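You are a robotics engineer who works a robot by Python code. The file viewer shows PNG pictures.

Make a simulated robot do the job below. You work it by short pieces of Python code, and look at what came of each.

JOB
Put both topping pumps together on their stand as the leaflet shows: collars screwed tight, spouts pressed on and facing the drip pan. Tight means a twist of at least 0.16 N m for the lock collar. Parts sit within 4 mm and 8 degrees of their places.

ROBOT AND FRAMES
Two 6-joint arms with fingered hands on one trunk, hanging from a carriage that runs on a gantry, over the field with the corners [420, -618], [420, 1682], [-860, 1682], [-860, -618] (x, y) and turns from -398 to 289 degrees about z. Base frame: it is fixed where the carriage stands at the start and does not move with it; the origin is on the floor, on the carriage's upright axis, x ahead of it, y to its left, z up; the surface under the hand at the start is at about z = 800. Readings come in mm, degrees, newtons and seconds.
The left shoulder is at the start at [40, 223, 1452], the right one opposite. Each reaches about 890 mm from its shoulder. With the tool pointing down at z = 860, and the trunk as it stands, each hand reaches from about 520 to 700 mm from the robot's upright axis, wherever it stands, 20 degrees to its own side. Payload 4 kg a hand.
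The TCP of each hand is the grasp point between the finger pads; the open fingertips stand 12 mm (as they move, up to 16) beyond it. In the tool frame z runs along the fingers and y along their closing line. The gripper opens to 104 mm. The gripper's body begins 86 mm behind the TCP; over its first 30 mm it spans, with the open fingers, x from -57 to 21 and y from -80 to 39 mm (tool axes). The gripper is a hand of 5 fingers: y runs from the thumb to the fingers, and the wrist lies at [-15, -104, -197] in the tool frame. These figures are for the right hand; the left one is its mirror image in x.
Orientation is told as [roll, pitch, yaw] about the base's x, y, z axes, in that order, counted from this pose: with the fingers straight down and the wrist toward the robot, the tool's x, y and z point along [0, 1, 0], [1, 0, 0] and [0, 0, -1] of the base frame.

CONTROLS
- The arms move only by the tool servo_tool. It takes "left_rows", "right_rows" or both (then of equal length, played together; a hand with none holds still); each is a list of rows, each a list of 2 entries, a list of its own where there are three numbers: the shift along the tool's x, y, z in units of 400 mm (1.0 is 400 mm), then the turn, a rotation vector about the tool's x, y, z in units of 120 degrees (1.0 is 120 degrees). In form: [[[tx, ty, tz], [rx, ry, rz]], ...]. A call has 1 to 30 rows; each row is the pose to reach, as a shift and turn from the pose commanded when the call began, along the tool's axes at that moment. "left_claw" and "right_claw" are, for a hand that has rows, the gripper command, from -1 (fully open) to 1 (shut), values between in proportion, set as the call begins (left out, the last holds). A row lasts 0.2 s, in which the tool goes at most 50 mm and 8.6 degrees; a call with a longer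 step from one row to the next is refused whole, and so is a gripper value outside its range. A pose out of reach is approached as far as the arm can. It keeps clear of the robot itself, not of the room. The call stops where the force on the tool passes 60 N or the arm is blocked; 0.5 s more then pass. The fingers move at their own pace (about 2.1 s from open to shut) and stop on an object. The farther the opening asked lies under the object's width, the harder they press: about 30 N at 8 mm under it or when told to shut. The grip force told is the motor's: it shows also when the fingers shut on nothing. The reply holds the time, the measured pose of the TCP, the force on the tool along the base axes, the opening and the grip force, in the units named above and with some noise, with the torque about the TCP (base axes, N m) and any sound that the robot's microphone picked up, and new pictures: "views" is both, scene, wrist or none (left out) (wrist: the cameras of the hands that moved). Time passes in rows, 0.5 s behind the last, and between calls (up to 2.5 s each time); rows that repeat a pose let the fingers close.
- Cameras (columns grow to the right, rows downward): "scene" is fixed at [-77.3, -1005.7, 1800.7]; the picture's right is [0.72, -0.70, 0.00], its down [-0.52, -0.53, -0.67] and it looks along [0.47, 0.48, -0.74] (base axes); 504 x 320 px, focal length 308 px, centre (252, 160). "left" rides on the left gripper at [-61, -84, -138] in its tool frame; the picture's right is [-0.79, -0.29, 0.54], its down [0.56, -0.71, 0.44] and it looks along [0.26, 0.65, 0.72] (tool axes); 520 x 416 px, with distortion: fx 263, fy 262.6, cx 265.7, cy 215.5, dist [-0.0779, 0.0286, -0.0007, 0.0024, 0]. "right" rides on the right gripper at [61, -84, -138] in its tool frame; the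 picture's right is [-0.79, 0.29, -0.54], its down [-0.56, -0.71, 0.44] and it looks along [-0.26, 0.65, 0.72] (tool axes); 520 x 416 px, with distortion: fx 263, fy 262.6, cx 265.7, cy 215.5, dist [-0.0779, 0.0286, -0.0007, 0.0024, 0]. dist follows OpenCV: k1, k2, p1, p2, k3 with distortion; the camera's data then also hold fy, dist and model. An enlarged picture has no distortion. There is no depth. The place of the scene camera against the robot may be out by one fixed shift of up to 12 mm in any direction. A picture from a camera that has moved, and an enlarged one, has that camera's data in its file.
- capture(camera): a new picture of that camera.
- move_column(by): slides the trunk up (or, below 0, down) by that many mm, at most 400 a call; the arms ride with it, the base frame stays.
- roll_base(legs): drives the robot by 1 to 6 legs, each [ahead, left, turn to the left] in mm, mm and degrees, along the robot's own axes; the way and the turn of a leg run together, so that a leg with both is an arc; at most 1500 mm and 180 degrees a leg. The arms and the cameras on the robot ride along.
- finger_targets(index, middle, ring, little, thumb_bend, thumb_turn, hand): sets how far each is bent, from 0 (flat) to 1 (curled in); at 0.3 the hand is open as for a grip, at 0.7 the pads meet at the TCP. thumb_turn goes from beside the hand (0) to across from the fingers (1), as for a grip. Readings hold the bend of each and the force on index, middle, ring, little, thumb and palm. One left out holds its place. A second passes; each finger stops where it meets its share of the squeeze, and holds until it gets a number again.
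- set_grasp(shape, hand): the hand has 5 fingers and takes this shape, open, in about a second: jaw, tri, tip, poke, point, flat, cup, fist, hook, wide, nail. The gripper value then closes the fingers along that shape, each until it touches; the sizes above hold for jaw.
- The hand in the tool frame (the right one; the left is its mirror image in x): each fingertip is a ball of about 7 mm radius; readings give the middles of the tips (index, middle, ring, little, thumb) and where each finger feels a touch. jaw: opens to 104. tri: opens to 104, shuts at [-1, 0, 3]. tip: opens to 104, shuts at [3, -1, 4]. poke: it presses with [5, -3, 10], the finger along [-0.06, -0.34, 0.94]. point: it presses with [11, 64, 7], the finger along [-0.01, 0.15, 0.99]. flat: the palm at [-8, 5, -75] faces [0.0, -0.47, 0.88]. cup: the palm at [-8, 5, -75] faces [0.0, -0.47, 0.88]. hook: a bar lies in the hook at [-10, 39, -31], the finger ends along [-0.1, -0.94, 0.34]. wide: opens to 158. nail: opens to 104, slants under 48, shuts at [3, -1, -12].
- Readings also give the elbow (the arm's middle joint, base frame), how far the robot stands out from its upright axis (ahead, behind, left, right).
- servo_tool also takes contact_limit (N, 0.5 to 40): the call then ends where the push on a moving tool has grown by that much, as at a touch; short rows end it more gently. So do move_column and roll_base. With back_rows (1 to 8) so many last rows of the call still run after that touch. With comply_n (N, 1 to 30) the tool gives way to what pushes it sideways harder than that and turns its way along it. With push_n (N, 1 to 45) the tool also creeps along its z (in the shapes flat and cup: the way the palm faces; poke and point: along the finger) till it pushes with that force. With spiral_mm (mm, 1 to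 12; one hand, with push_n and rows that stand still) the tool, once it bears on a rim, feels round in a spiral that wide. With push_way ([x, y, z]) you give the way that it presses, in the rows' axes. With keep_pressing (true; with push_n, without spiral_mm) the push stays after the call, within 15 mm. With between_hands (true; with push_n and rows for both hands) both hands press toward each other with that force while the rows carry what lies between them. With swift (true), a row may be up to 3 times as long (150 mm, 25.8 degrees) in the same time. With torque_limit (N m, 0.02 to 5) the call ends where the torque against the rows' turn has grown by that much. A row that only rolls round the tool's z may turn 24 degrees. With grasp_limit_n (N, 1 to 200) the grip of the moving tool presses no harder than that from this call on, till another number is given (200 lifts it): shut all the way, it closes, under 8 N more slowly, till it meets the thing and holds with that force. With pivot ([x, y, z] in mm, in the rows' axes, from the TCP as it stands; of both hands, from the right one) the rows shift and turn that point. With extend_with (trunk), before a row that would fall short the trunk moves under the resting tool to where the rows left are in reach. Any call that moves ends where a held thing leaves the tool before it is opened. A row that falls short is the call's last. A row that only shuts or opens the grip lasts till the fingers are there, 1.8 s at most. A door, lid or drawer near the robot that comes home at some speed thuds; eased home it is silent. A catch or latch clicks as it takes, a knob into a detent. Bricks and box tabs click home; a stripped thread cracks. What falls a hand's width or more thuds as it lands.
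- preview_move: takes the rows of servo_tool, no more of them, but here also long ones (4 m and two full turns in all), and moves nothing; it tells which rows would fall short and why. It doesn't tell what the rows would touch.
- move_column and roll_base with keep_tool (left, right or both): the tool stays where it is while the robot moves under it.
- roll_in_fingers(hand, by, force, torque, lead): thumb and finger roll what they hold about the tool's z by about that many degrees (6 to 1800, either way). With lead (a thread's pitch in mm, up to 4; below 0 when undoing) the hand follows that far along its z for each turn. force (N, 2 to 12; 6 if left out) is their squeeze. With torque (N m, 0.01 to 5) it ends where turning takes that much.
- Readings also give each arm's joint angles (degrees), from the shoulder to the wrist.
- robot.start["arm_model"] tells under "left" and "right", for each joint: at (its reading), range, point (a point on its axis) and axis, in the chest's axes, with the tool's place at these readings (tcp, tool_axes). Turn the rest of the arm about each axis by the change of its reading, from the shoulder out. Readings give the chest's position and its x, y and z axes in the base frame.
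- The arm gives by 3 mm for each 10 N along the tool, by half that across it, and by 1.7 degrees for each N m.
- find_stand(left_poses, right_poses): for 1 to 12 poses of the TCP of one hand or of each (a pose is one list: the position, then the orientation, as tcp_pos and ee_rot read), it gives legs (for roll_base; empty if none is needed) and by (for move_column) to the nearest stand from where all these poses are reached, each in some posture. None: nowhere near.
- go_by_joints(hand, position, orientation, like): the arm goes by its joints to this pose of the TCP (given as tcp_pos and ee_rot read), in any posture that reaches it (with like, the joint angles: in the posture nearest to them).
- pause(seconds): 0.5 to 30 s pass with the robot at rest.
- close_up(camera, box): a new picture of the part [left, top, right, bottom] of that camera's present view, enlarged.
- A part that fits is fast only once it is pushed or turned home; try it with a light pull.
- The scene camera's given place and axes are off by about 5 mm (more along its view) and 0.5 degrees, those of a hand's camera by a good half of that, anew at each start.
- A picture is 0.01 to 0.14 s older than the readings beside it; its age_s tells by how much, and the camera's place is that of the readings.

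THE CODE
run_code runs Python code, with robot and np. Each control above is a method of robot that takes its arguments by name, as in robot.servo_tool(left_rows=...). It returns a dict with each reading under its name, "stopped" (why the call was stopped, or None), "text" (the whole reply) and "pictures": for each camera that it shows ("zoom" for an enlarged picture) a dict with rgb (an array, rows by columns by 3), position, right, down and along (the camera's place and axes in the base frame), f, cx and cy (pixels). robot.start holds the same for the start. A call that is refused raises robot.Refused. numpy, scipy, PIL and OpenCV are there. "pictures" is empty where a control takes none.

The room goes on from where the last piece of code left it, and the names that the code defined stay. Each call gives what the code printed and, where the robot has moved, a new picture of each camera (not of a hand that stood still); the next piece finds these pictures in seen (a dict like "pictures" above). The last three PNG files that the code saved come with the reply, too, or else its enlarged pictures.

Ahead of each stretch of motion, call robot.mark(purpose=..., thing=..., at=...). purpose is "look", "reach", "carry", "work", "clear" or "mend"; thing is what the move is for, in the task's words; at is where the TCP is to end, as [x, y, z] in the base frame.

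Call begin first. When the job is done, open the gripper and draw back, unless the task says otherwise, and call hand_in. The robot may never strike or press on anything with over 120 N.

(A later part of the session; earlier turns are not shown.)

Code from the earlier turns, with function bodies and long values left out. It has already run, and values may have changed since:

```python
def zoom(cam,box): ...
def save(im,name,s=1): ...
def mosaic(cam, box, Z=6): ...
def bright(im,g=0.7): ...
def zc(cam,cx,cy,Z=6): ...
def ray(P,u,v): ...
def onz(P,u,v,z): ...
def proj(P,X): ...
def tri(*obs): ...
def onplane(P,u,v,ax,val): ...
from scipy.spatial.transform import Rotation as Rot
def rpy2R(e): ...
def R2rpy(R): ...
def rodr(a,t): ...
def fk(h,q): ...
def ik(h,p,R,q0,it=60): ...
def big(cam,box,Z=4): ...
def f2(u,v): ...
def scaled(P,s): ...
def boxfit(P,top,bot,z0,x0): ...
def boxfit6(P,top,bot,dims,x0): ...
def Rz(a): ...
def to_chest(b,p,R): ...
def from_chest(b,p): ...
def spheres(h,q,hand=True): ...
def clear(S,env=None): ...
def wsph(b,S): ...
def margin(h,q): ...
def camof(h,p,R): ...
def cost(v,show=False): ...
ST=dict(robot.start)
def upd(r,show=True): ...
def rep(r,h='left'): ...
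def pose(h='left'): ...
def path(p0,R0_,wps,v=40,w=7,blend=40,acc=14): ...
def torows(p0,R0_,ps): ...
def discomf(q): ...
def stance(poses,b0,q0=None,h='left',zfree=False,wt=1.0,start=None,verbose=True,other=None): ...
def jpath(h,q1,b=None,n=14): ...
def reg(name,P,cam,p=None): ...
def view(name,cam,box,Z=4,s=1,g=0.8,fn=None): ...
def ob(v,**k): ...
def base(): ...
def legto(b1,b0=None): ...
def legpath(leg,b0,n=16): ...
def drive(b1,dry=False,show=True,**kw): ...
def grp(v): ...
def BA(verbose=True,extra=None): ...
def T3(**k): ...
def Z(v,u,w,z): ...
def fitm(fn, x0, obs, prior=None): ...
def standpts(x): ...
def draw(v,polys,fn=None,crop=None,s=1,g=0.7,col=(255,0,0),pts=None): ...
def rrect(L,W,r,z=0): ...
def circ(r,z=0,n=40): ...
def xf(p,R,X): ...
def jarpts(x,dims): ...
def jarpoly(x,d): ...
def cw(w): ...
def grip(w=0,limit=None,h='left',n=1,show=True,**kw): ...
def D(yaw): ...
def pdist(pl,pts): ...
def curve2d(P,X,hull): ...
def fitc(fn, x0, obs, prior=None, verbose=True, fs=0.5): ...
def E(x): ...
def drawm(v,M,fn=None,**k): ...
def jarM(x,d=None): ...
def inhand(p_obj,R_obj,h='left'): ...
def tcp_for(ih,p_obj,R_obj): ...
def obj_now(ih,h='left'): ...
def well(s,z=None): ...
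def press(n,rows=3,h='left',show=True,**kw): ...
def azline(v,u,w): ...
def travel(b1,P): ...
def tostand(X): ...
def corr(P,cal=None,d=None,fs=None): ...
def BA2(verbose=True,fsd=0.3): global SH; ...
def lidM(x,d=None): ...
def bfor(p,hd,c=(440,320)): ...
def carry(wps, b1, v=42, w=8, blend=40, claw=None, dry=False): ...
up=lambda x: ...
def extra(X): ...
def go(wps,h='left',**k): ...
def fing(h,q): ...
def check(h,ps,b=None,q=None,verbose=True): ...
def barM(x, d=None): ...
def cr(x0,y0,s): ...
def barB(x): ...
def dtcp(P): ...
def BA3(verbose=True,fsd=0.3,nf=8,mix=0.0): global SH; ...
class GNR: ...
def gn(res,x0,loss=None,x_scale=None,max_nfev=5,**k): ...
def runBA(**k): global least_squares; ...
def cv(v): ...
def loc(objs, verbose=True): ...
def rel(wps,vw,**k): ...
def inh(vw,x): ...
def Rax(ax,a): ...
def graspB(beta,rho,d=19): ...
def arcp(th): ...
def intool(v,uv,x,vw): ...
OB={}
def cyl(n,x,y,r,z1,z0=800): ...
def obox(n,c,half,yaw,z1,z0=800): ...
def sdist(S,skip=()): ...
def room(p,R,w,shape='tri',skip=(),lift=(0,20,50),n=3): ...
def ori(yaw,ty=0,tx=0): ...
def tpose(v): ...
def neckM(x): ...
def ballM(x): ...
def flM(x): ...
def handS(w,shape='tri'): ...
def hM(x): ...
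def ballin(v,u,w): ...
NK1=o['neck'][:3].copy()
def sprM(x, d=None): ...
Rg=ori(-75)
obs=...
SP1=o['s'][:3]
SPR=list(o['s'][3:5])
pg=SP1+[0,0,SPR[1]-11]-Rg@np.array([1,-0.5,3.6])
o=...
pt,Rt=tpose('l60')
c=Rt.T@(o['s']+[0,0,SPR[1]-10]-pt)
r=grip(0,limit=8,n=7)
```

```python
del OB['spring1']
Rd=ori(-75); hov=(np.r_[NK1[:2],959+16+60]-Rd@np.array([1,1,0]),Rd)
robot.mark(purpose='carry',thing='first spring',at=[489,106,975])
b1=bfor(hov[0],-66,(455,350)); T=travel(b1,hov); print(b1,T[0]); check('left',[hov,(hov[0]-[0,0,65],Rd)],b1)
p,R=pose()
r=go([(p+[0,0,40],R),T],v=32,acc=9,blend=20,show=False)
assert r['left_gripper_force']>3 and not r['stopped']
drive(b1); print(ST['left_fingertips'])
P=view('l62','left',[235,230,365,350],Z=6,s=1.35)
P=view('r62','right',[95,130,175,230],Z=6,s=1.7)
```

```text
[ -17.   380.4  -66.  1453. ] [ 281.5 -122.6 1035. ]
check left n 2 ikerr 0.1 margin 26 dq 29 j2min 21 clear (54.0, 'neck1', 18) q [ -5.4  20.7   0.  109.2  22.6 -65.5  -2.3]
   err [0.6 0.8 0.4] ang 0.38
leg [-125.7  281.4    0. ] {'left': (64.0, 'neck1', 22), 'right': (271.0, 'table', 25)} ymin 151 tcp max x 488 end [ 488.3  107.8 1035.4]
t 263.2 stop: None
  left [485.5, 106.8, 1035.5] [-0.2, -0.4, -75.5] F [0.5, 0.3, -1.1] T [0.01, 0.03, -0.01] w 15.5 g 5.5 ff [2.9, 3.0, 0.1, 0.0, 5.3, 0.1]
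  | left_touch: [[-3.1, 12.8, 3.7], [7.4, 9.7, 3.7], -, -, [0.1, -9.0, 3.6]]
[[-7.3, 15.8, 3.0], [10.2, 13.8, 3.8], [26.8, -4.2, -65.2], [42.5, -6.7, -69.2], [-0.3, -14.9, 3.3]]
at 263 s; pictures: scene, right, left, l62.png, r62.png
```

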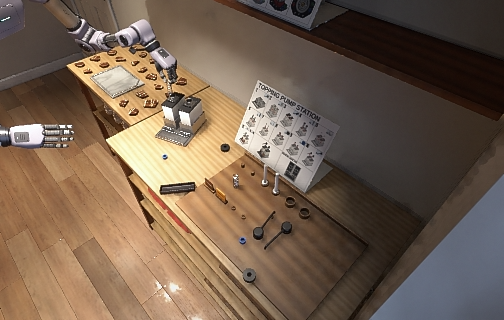

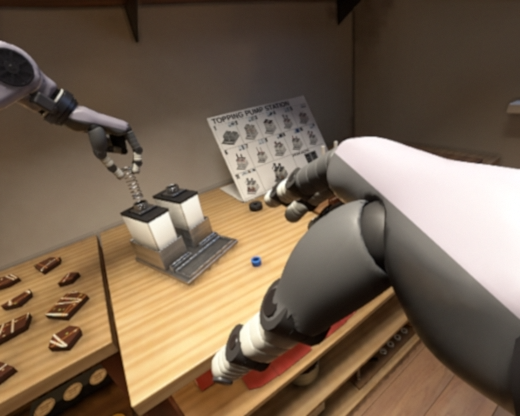

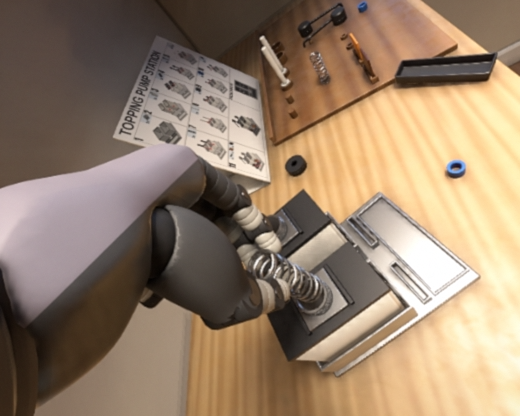

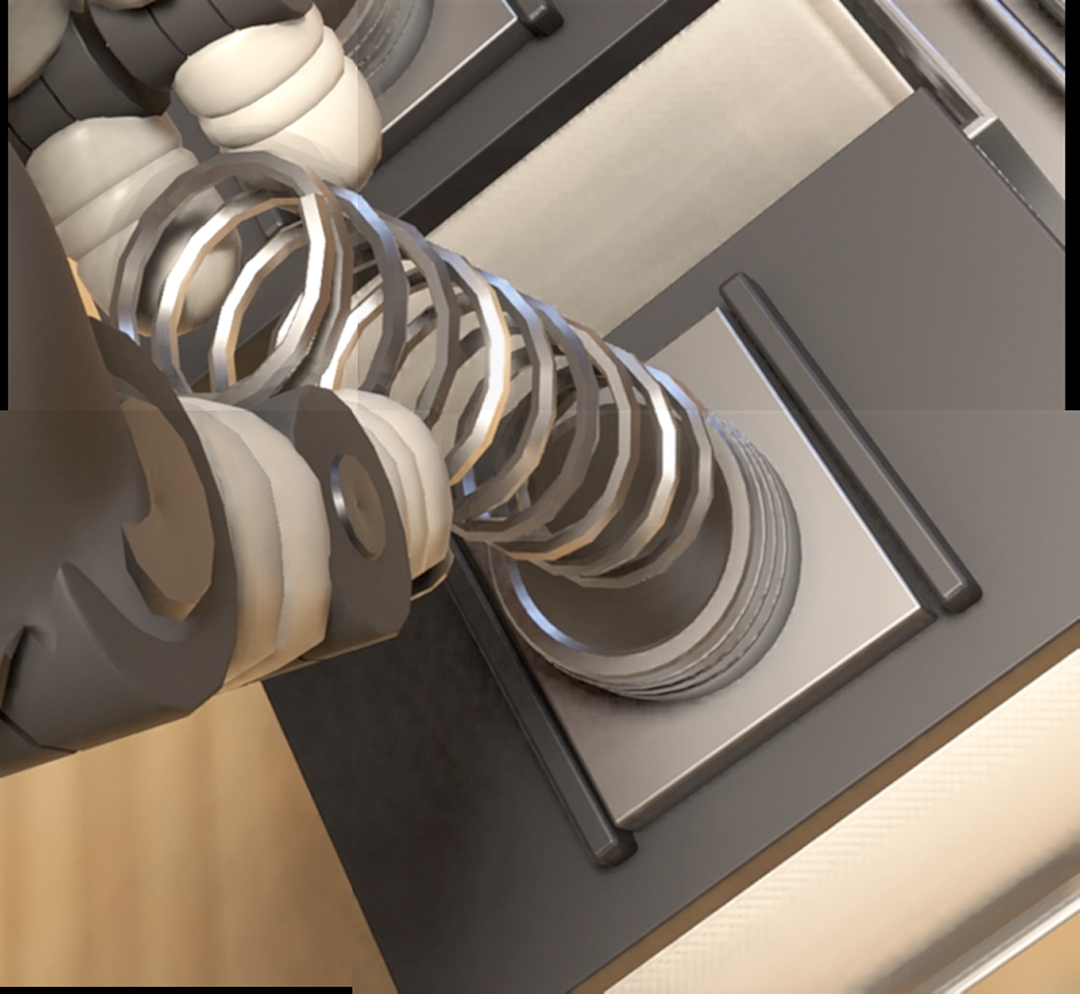

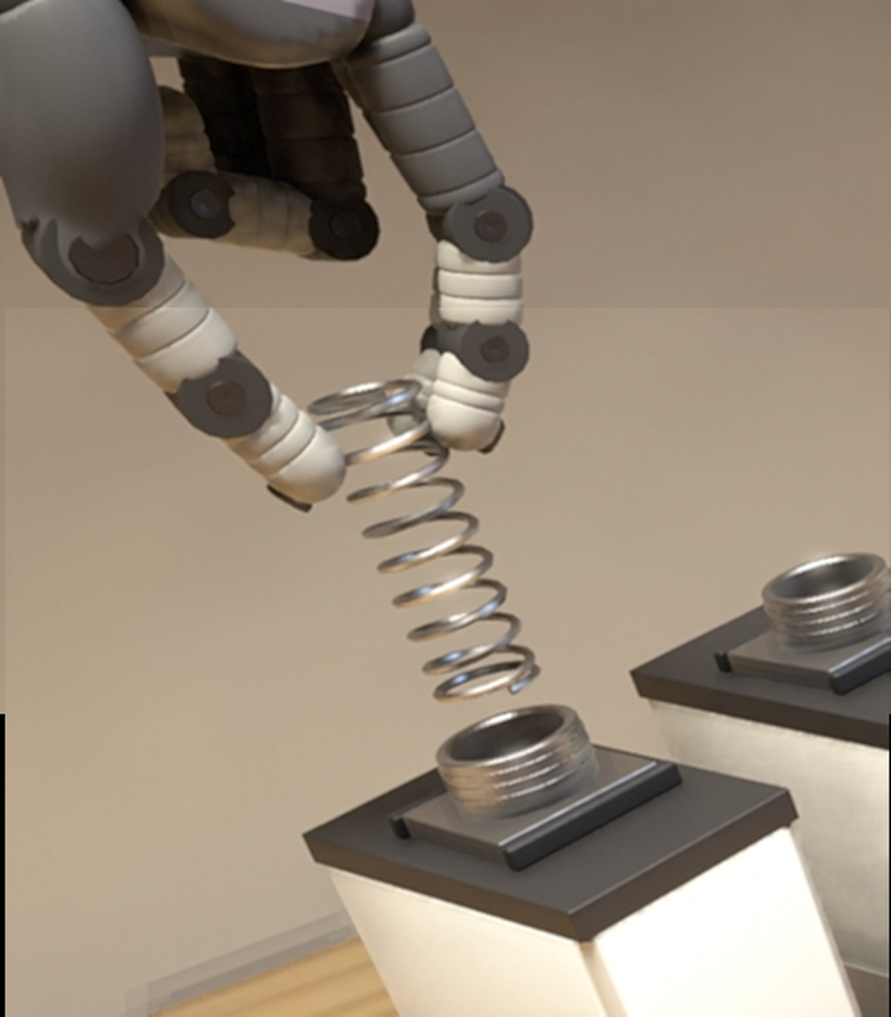

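```python
def flM(x):
    R=Rz(x[3]); M=dict(bore=circ(12.15,-0.7)+x[:3], lip=circ(13.0)+x[:3], rim=circ(15.0)+x[:3], Pc=np.array([x[:3]]),Hn=np.r_[circ(15.6,-1),circ(15.6,-13.8)]+x[:3])
    for n,(a,b) in dict(Pfr=(-1,-1),Pfl=(-1,1),Pbl=(1,1),Pbr=(1,-1)).items(): M[n]=np.array([x[:3]+R@[a*20.0,b*20.0,-13.8]])
    return M
p,R=pose()
o=loc(dict(neck=dict(fn=flM,x=np.r_[NK1,21.3],sd=[2,2,0.5,1],obs=[('l62','lip',[(731,530),(718,588),(680,632),(620,652)]),('l62','Pfr',(720,308)),('l62','Pfl',(918,605)),('l62','Pbl',(617,824)),('r62','Pc',(508,736)),('r62','Hn',[(437,762),(447,790),(584,725),(597,765)])]),
 s=dict(fn=sprM,x=np.r_[p-[0,0,60],0,0],obs=[('l62','H',[(111,300),(135,220),(185,170),(250,151),(350,190),(440,246),(560,316),(660,368),(705,410),(714,490),(686,555),(610,587),(520,558)]),
 ('r62','H',[(346,499),(361,535),(377,569),(392,603),(407,637),(422,671),(434,698),(465,490),(479,525),(494,558),(508,592),(521,624),(540,670)]),('r62','Pb',(487,681)),('r62','Pt',(362,399))])))
drawm('l62',{**sprM(o['s']),**{k:v for k,v in flM(o['neck']).items() if k!='Hn'}},'a.png'); drawm('r62',{**sprM(o['s']),**flM(o['neck'])},'b.png',crop=(250,330,750,900),s=1.6)
pt,Rt=tpose('l62'); print(pt,Rt.T@(o['s'][:3]-pt))
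```

```text
neck [489.32, 105.98, 959.51, 21.15] sd [0.77, 0.64, 0.46, 0.37]
s [482.21, 105.75, 974.9, -0.1, 3.49] sd [0.77, 0.63, 0.53, 0.26, 0.4]
[ 485.2  107.  1034.7] [-3.   0.  59.8]
at 263 s; pictures: a.png, b.png
```

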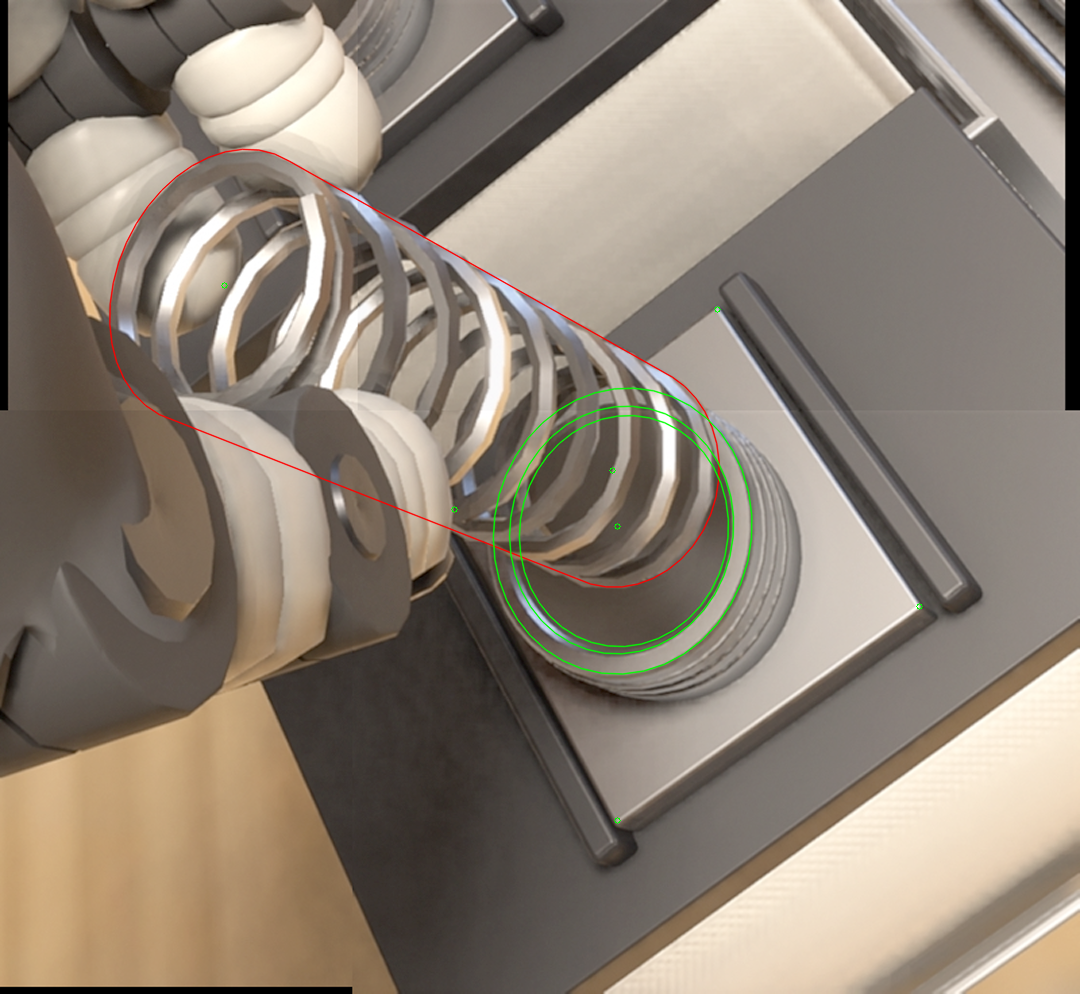

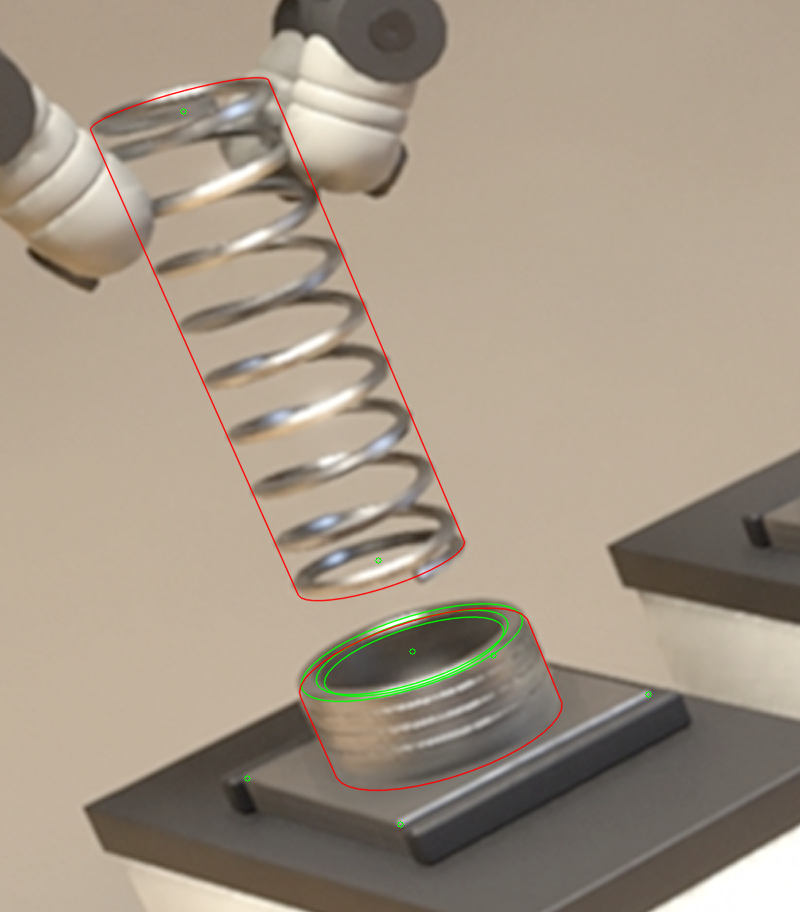

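```python
def align(vw,x,target,dz=0):
    # tool pose (frame of view vw) that stands the held round thing upright with its origin at target; no turn about the upright
    pt,Rt=tpose(vw); ax=E(np.r_[x[3:5],0])[:,2]; c=np.cross(ax,[0,0,1]); Q=Rot.from_rotvec(c/max(1e-9,np.linalg.norm(c))*np.arcsin(np.linalg.norm(c))).as_matrix()
    return np.array(target,float)+[0,0,dz]+Q@(pt-np.array(x[:3])),Q@Rt
NK1=o['neck'][:3].copy()
pa,Ra=align('l62',o['s'],NK1,3.0); print(pa,R2rpy(Ra))
r=rel([(pa+[0,0,5],Ra),(pa,Ra)],'l62',v=5,w=3,contact_limit=2,blend=4)
P=view('l63','left',[235,230,365,350],Z=6,s=1.35)
P=view('r63','right',[110,155,160,225],Z=6,s=2.2)
```

```text
[ 488.7  107.1 1022.4] [  3.2  -1.2 -75.5]
t 264.8 stop: None
  left [487.7, 106.1, 1022.9] [2.8, -1.3, -75.4] F [0.6, 1.0, 0.1] T [-0.01, 0.02, 0.0] w 15.5 g 5.7 ff [2.7, 3.3, 0.0, 0.0, 5.5, 0.1]
  | left_touch: [[-3.5, 12.0, 4.2], [6.2, 10.1, 3.9], -, -, [-0.1, -8.5, 3.0]]
  | left joints allow a turn about the tool's z of: [90.0, -120.0]
   err [-1.3 -0.8 -0.3] ang 0.44
at 265 s; pictures: scene, left, l63.png, r63.png
```

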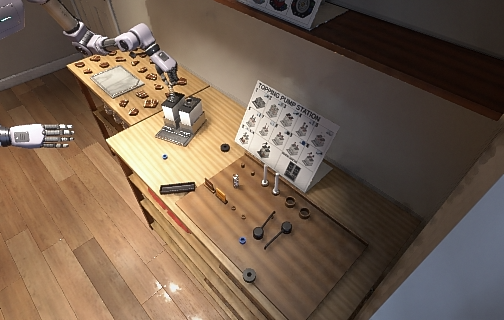

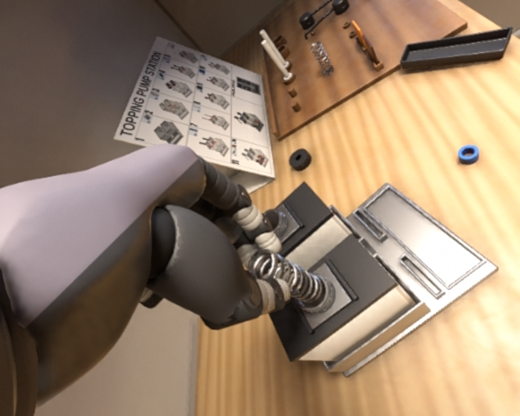

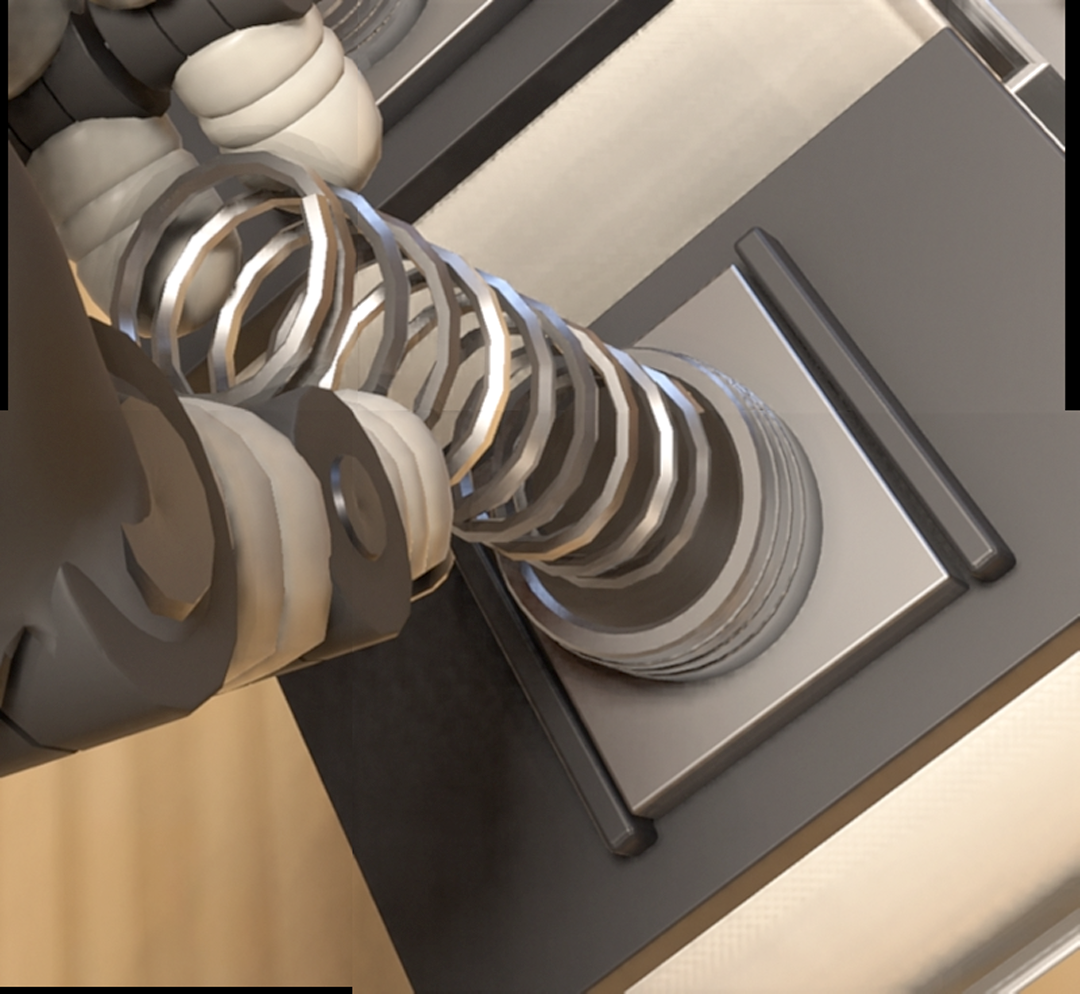

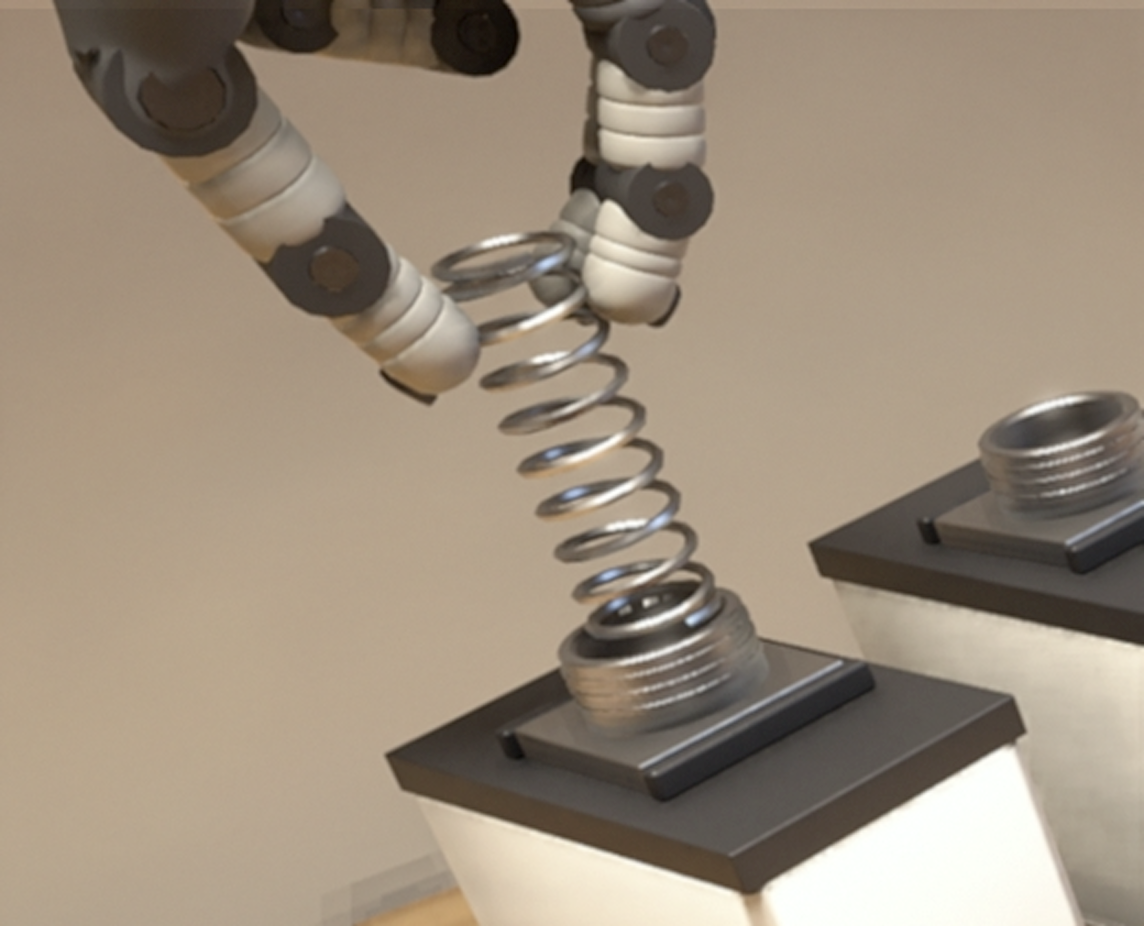

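```python
p,R=pose()
o=loc(dict(neck=dict(fn=flM,x=np.r_[NK1,21.2],sd=[2,2,0.5,1],obs=[('l63','lip',[(743,490),(730,555),(690,608),(620,633),(722,418),(680,380)]),('l63','Pfr',(733,266)),('l63','Pfl',(948,576)),('l63','Pbl',(634,812)),('r63','Hn',[(558,660),(572,700),(752,618),(768,665)])]),
 s=dict(fn=sprM,x=np.r_[p-[0,0,60],0,0],obs=[('l63','H',[(112,300),(136,220),(186,171),(250,152),(350,190),(440,246),(560,316),(660,367),(703,410),(711,490),(683,555),(608,587),(520,558)]),
 ('r63','H',[(479,385),(497,428),(516,470),(535,513),(553,555),(571,597),(586,632),(629,372),(647,413),(664,455),(681,497),(698,540),(722,600)]),('r63','Pb',(653,612)),('r63','Pt',(502,257))])))
print(o['s'][:3]-o['neck'][:3])
```

```text
neck [488.99, 106.46, 959.77, 21.39] sd [0.78, 0.64, 0.46, 0.34]
s [488.31, 104.67, 962.18, -0.06, 0.2] sd [0.8, 0.65, 0.55, 0.25, 0.4]
[-0.7 -1.8  2.4]
at 265 s; pictures: none, as the robot has not moved
```

```python
def steps(ds,h='left',show=True,**kw):
    # rows given as shifts along the base axes from the commanded pose
    R=pose(h)[1]; return upd(robot.servo_tool(**{h+'_rows':[[[float(v) for v in R.T@np.array(d,float)/400],[0,0,0]] for d in ds]},**kw),show)
e=o['neck'][:3]-o['s'][:3]
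r=steps([[e[0],e[1],-z] for z in (0,1,3,6,10,15,20,25,30,35,40,44,46)],contact_limit=2)
P=view('l64','left',[235,230,365,350],Z=6,s=1.35)
P=view('r64','right',[110,155,160,225],Z=6,s=2.2)
```

```text
t 267.9 stop: None
  left [490.1, 107.9, 977.2] [2.8, -1.2, -75.4] F [-0.2, -0.1, -0.6] T [0.01, 0.0, 0.02] w 15.5 g 5.8 ff [2.9, 3.3, 0.1, 0.0, 5.3, 0.0]
  | left_touch: [[-4.4, 12.2, 3.9], [6.8, 10.0, 4.0], -, -, [-0.6, -8.3, 2.8]]
  | left joints allow a turn about the tool's z of: [100.0, -140.0]
at 268 s; pictures: scene, left, l64.png, r64.png
```

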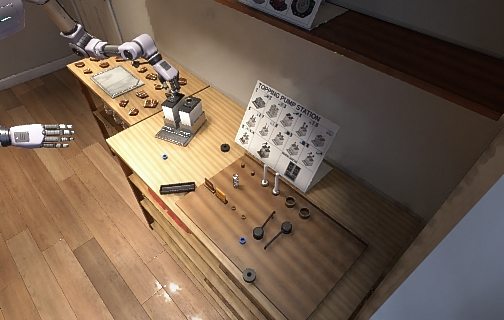

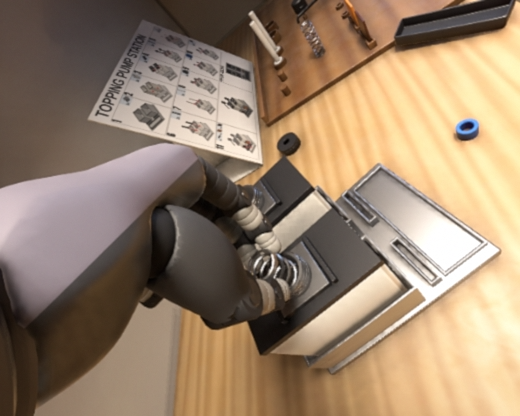

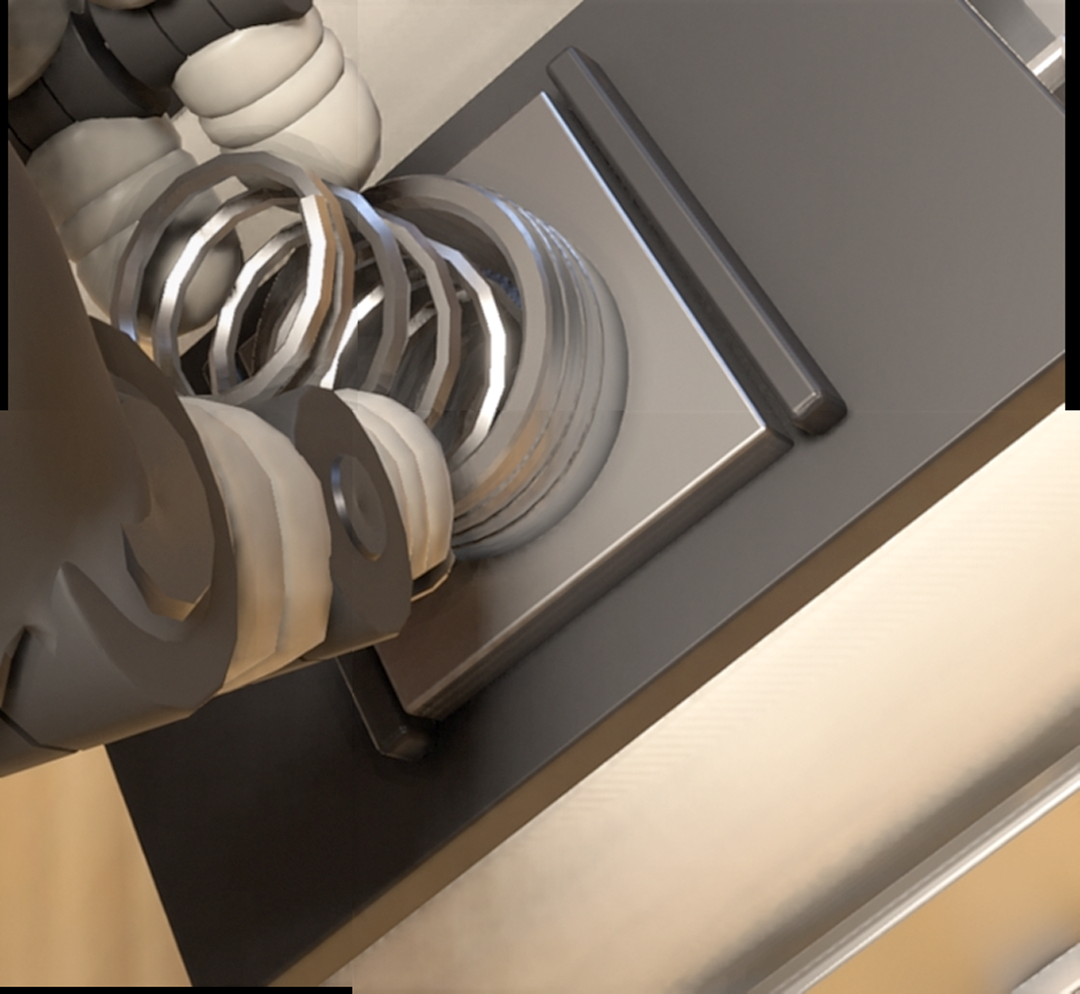

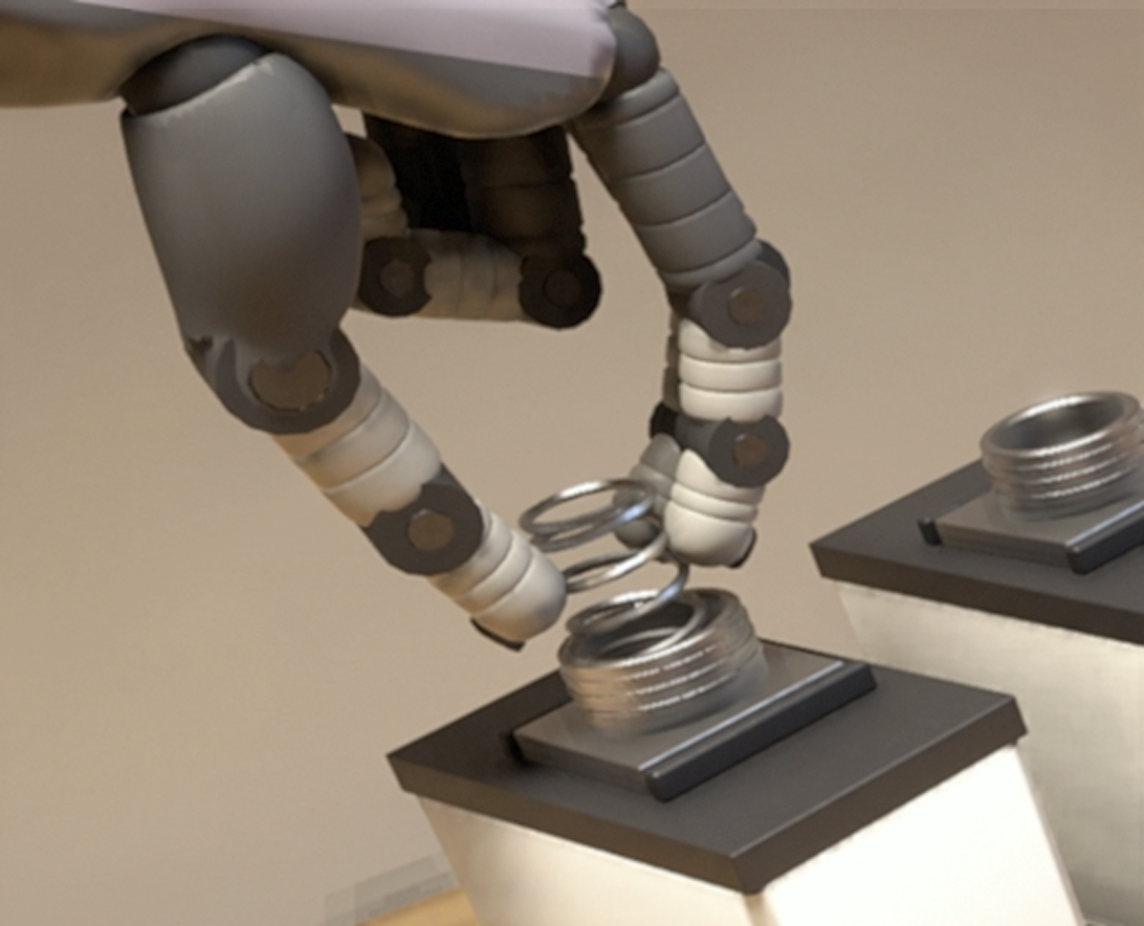

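```python
robot.mark(purpose='clear',thing='first spring',at=[489,106,1000])
r=grip(42,n=3)
P=view('l65','left',[235,230,365,350],Z=6,s=1.0)
Rg=ori(-75); pg=np.array([417.7,-401.1,812.6+66.5-10+3.6])-Rg@np.array([1,0,0])
print(room(pg,Rg,42,'tri',skip=('spring2',)))
b1=bfor(pg,-66,(455,350)); T=travel(b1,(np.r_[pg[:2],1000],Rg)); print(b1,T[0])
```

```text
t 269.8 stop: None
  left [490.1, 108.0, 977.4] [2.8, -1.2, -75.4] F [-0.1, 0.0, 0.7] T [0.0, 0.05, 0.01] w 40.1 g 0.0 ff [0.0, 0.0, 0.0, 0.0, 0.0, 0.0]
  | left joints allow a turn about the tool's z of: [100.0, -140.0]
[(61.6, 'choc'), (66.3, 'car'), (66.5, 'rod1')]
[ -88.1 -128.1  -66.  1453. ] [ 486.9  107.6 1000. ]
at 270 s; pictures: scene, left, l65.png
```

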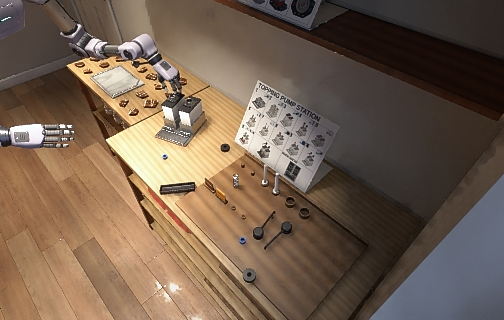

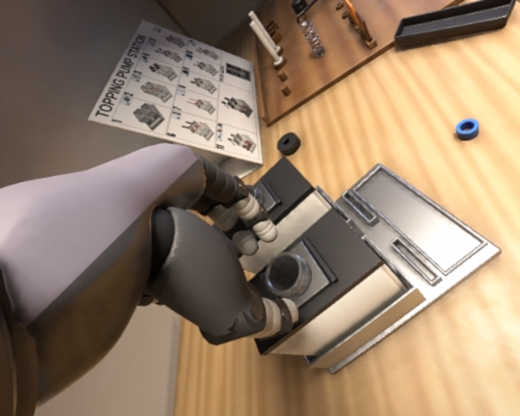

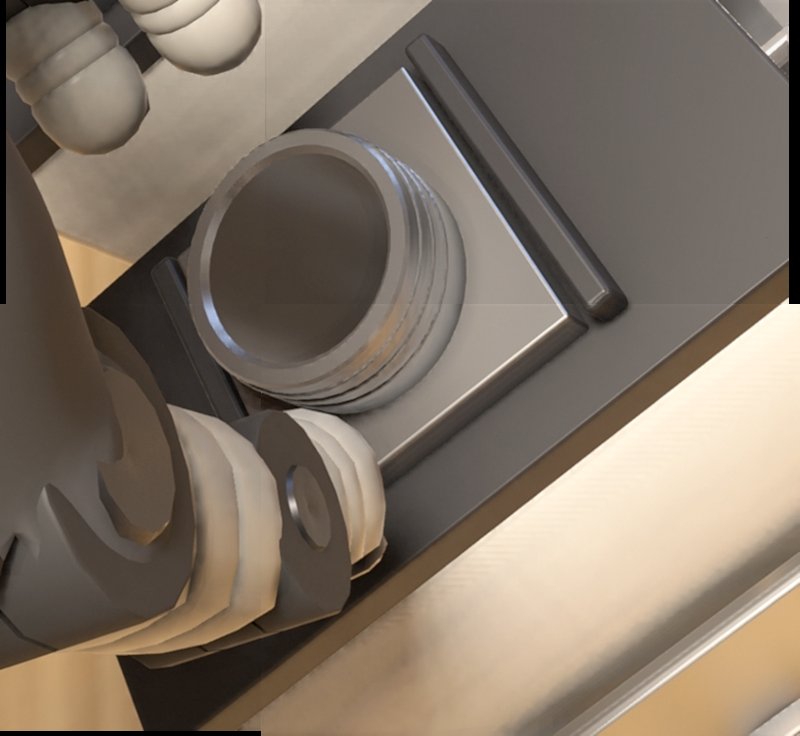

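```python
robot.mark(purpose='reach',thing='second spring',at=[float(v) for v in pg])
carry([T],b1,v=20)
r=go([(pg+[0,0,36],Rg)],v=28,acc=10)
P=view('l66','left',[235,230,365,350],Z=6,s=1.35)
P=view('r66','right',[115,200,185,290],Z=6,s=1.8)
```

```text
err [ 1.3 -0.8 -0.3] ang 0.42
leg [ 437.4 -271.6    0.1] {'left': (29.0, 'neck1', 22), 'right': (272.0, 'table', 25)} ymin -128 tcp max x 488 end [ 418.  -402.   999.7]
t 273.9 stop: None
  left [420.7, -401.9, 998.7] [0.2, 0.0, -75.2] F [1.0, 0.1, 0.0] T [0.0, 0.02, 0.02] w 40.1 g 0.0 ff [0.0, 0.0, 0.1, 0.1, 0.0, 0.0]
t 276.2 stop: None
  left [416.1, -401.6, 910.0] [0.2, -0.1, -75.2] F [-0.5, 0.0, -0.1] T [-0.02, -0.01, 0.0] w 40.1 g 0.1 ff [0.0, 0.0, 0.0, 0.1, 0.1, 0.0]
  | left joints allow a turn about the tool's z of: [130.0, -170.0]
   err [-0.6 -0.2  1.3] ang 0.30
at 276 s; pictures: scene, right, left, l66.png, r66.png
```

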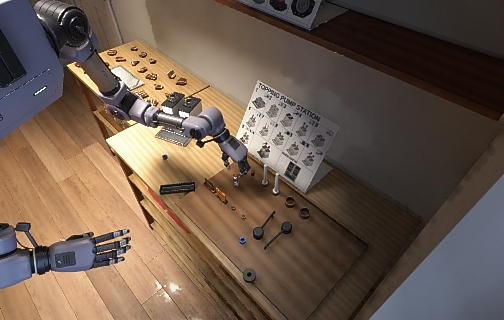

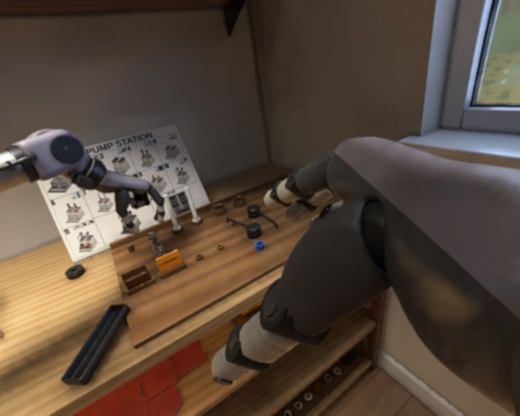

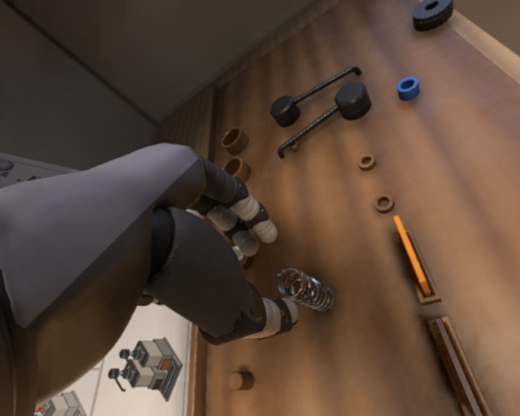

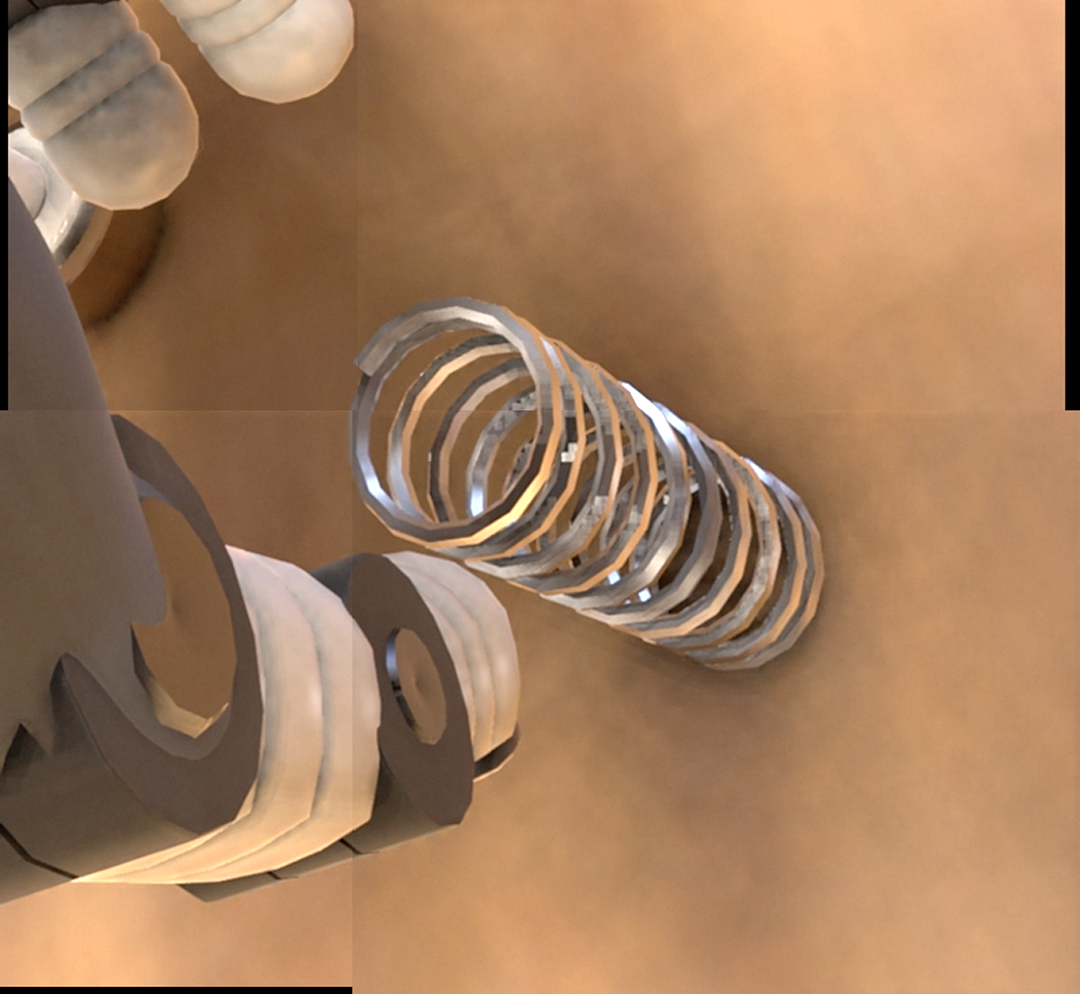

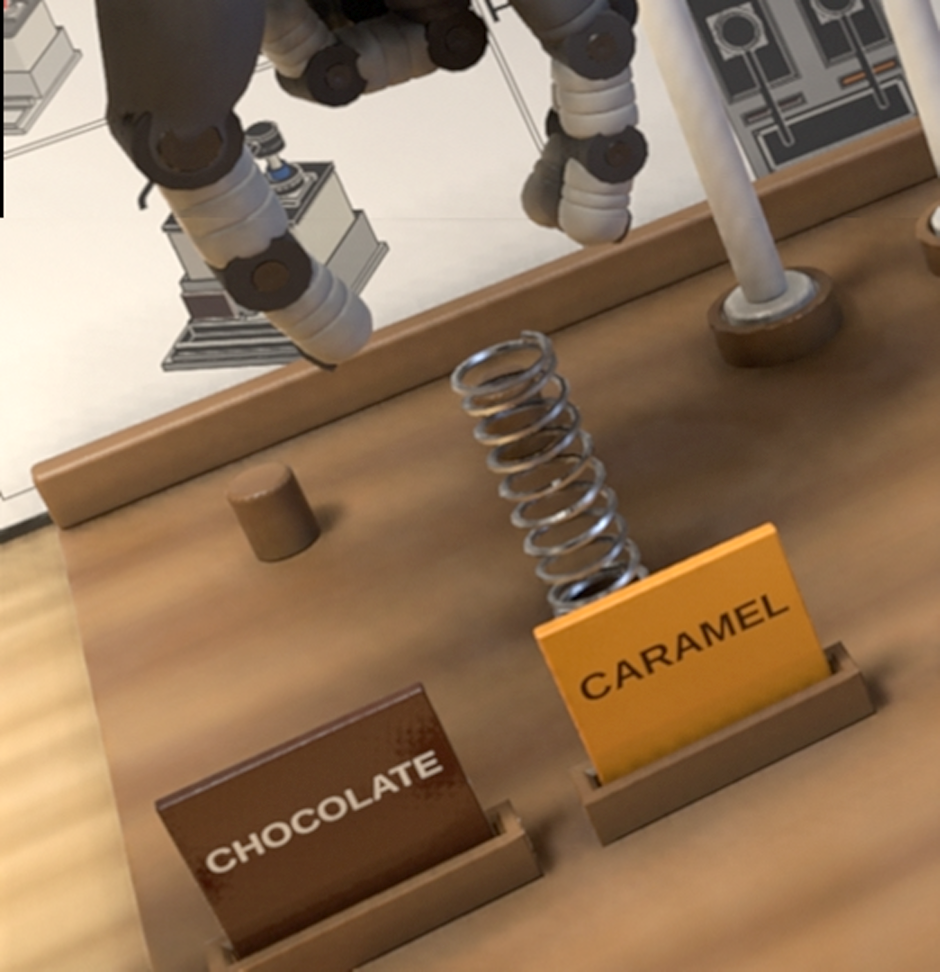

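```python
o=loc(dict(s=dict(fn=sprM,x=np.array([417.7,-401.1,812.6]),sd=[5,5,1],obs=[('l66','H',[(349,440),(358,358),(400,315),(460,296),(530,320),(625,382),(750,460),(800,495),(826,565),(803,635),(740,670),(640,636),(540,594),(400,536),(362,500)]),
('r66','H',[(451,382),(474,434),(499,492),(523,546),(549,600),(556,352),(582,420),(606,472),(641,555)]),('r66','Pt',(503,366))])))
SP2=o['s']; pg=SP2+[0,0,SPR[1]-10.5]-Rg@np.array([0.8,0.5,3.6]); print(pg)
P=view('l66b','left',[260,50,434,180],Z=6)
P=view('l66c','left',[370,190,500,416],Z=5)
r=rel([(pg,Rg)],'l66',v=12,contact_limit=2)
P=view('l67','left',[235,230,365,350],Z=6,s=1.35)
```

```text
s [417.07, -400.86, 814.79] sd [0.85, 0.68, 0.78]
[ 416.2 -400.6  874.4]
t 278.1 stop: None
  left [416.5, -401.9, 873.5] [-0.2, -0.2, -74.7] F [-0.3, 0.7, -0.7] T [0.0, -0.02, 0.0] w 40.1 g 0.1 ff [0.1, 0.0, 0.1, 0.0, 0.1, 0.1]
  | left joints allow a turn about the tool's z of: [150.0, -180.0]
   err [ 1.1 -1.2 -0.5] ang 0.36
at 278 s; pictures: scene, left, l66b.png, l66c.png, l67.png
```

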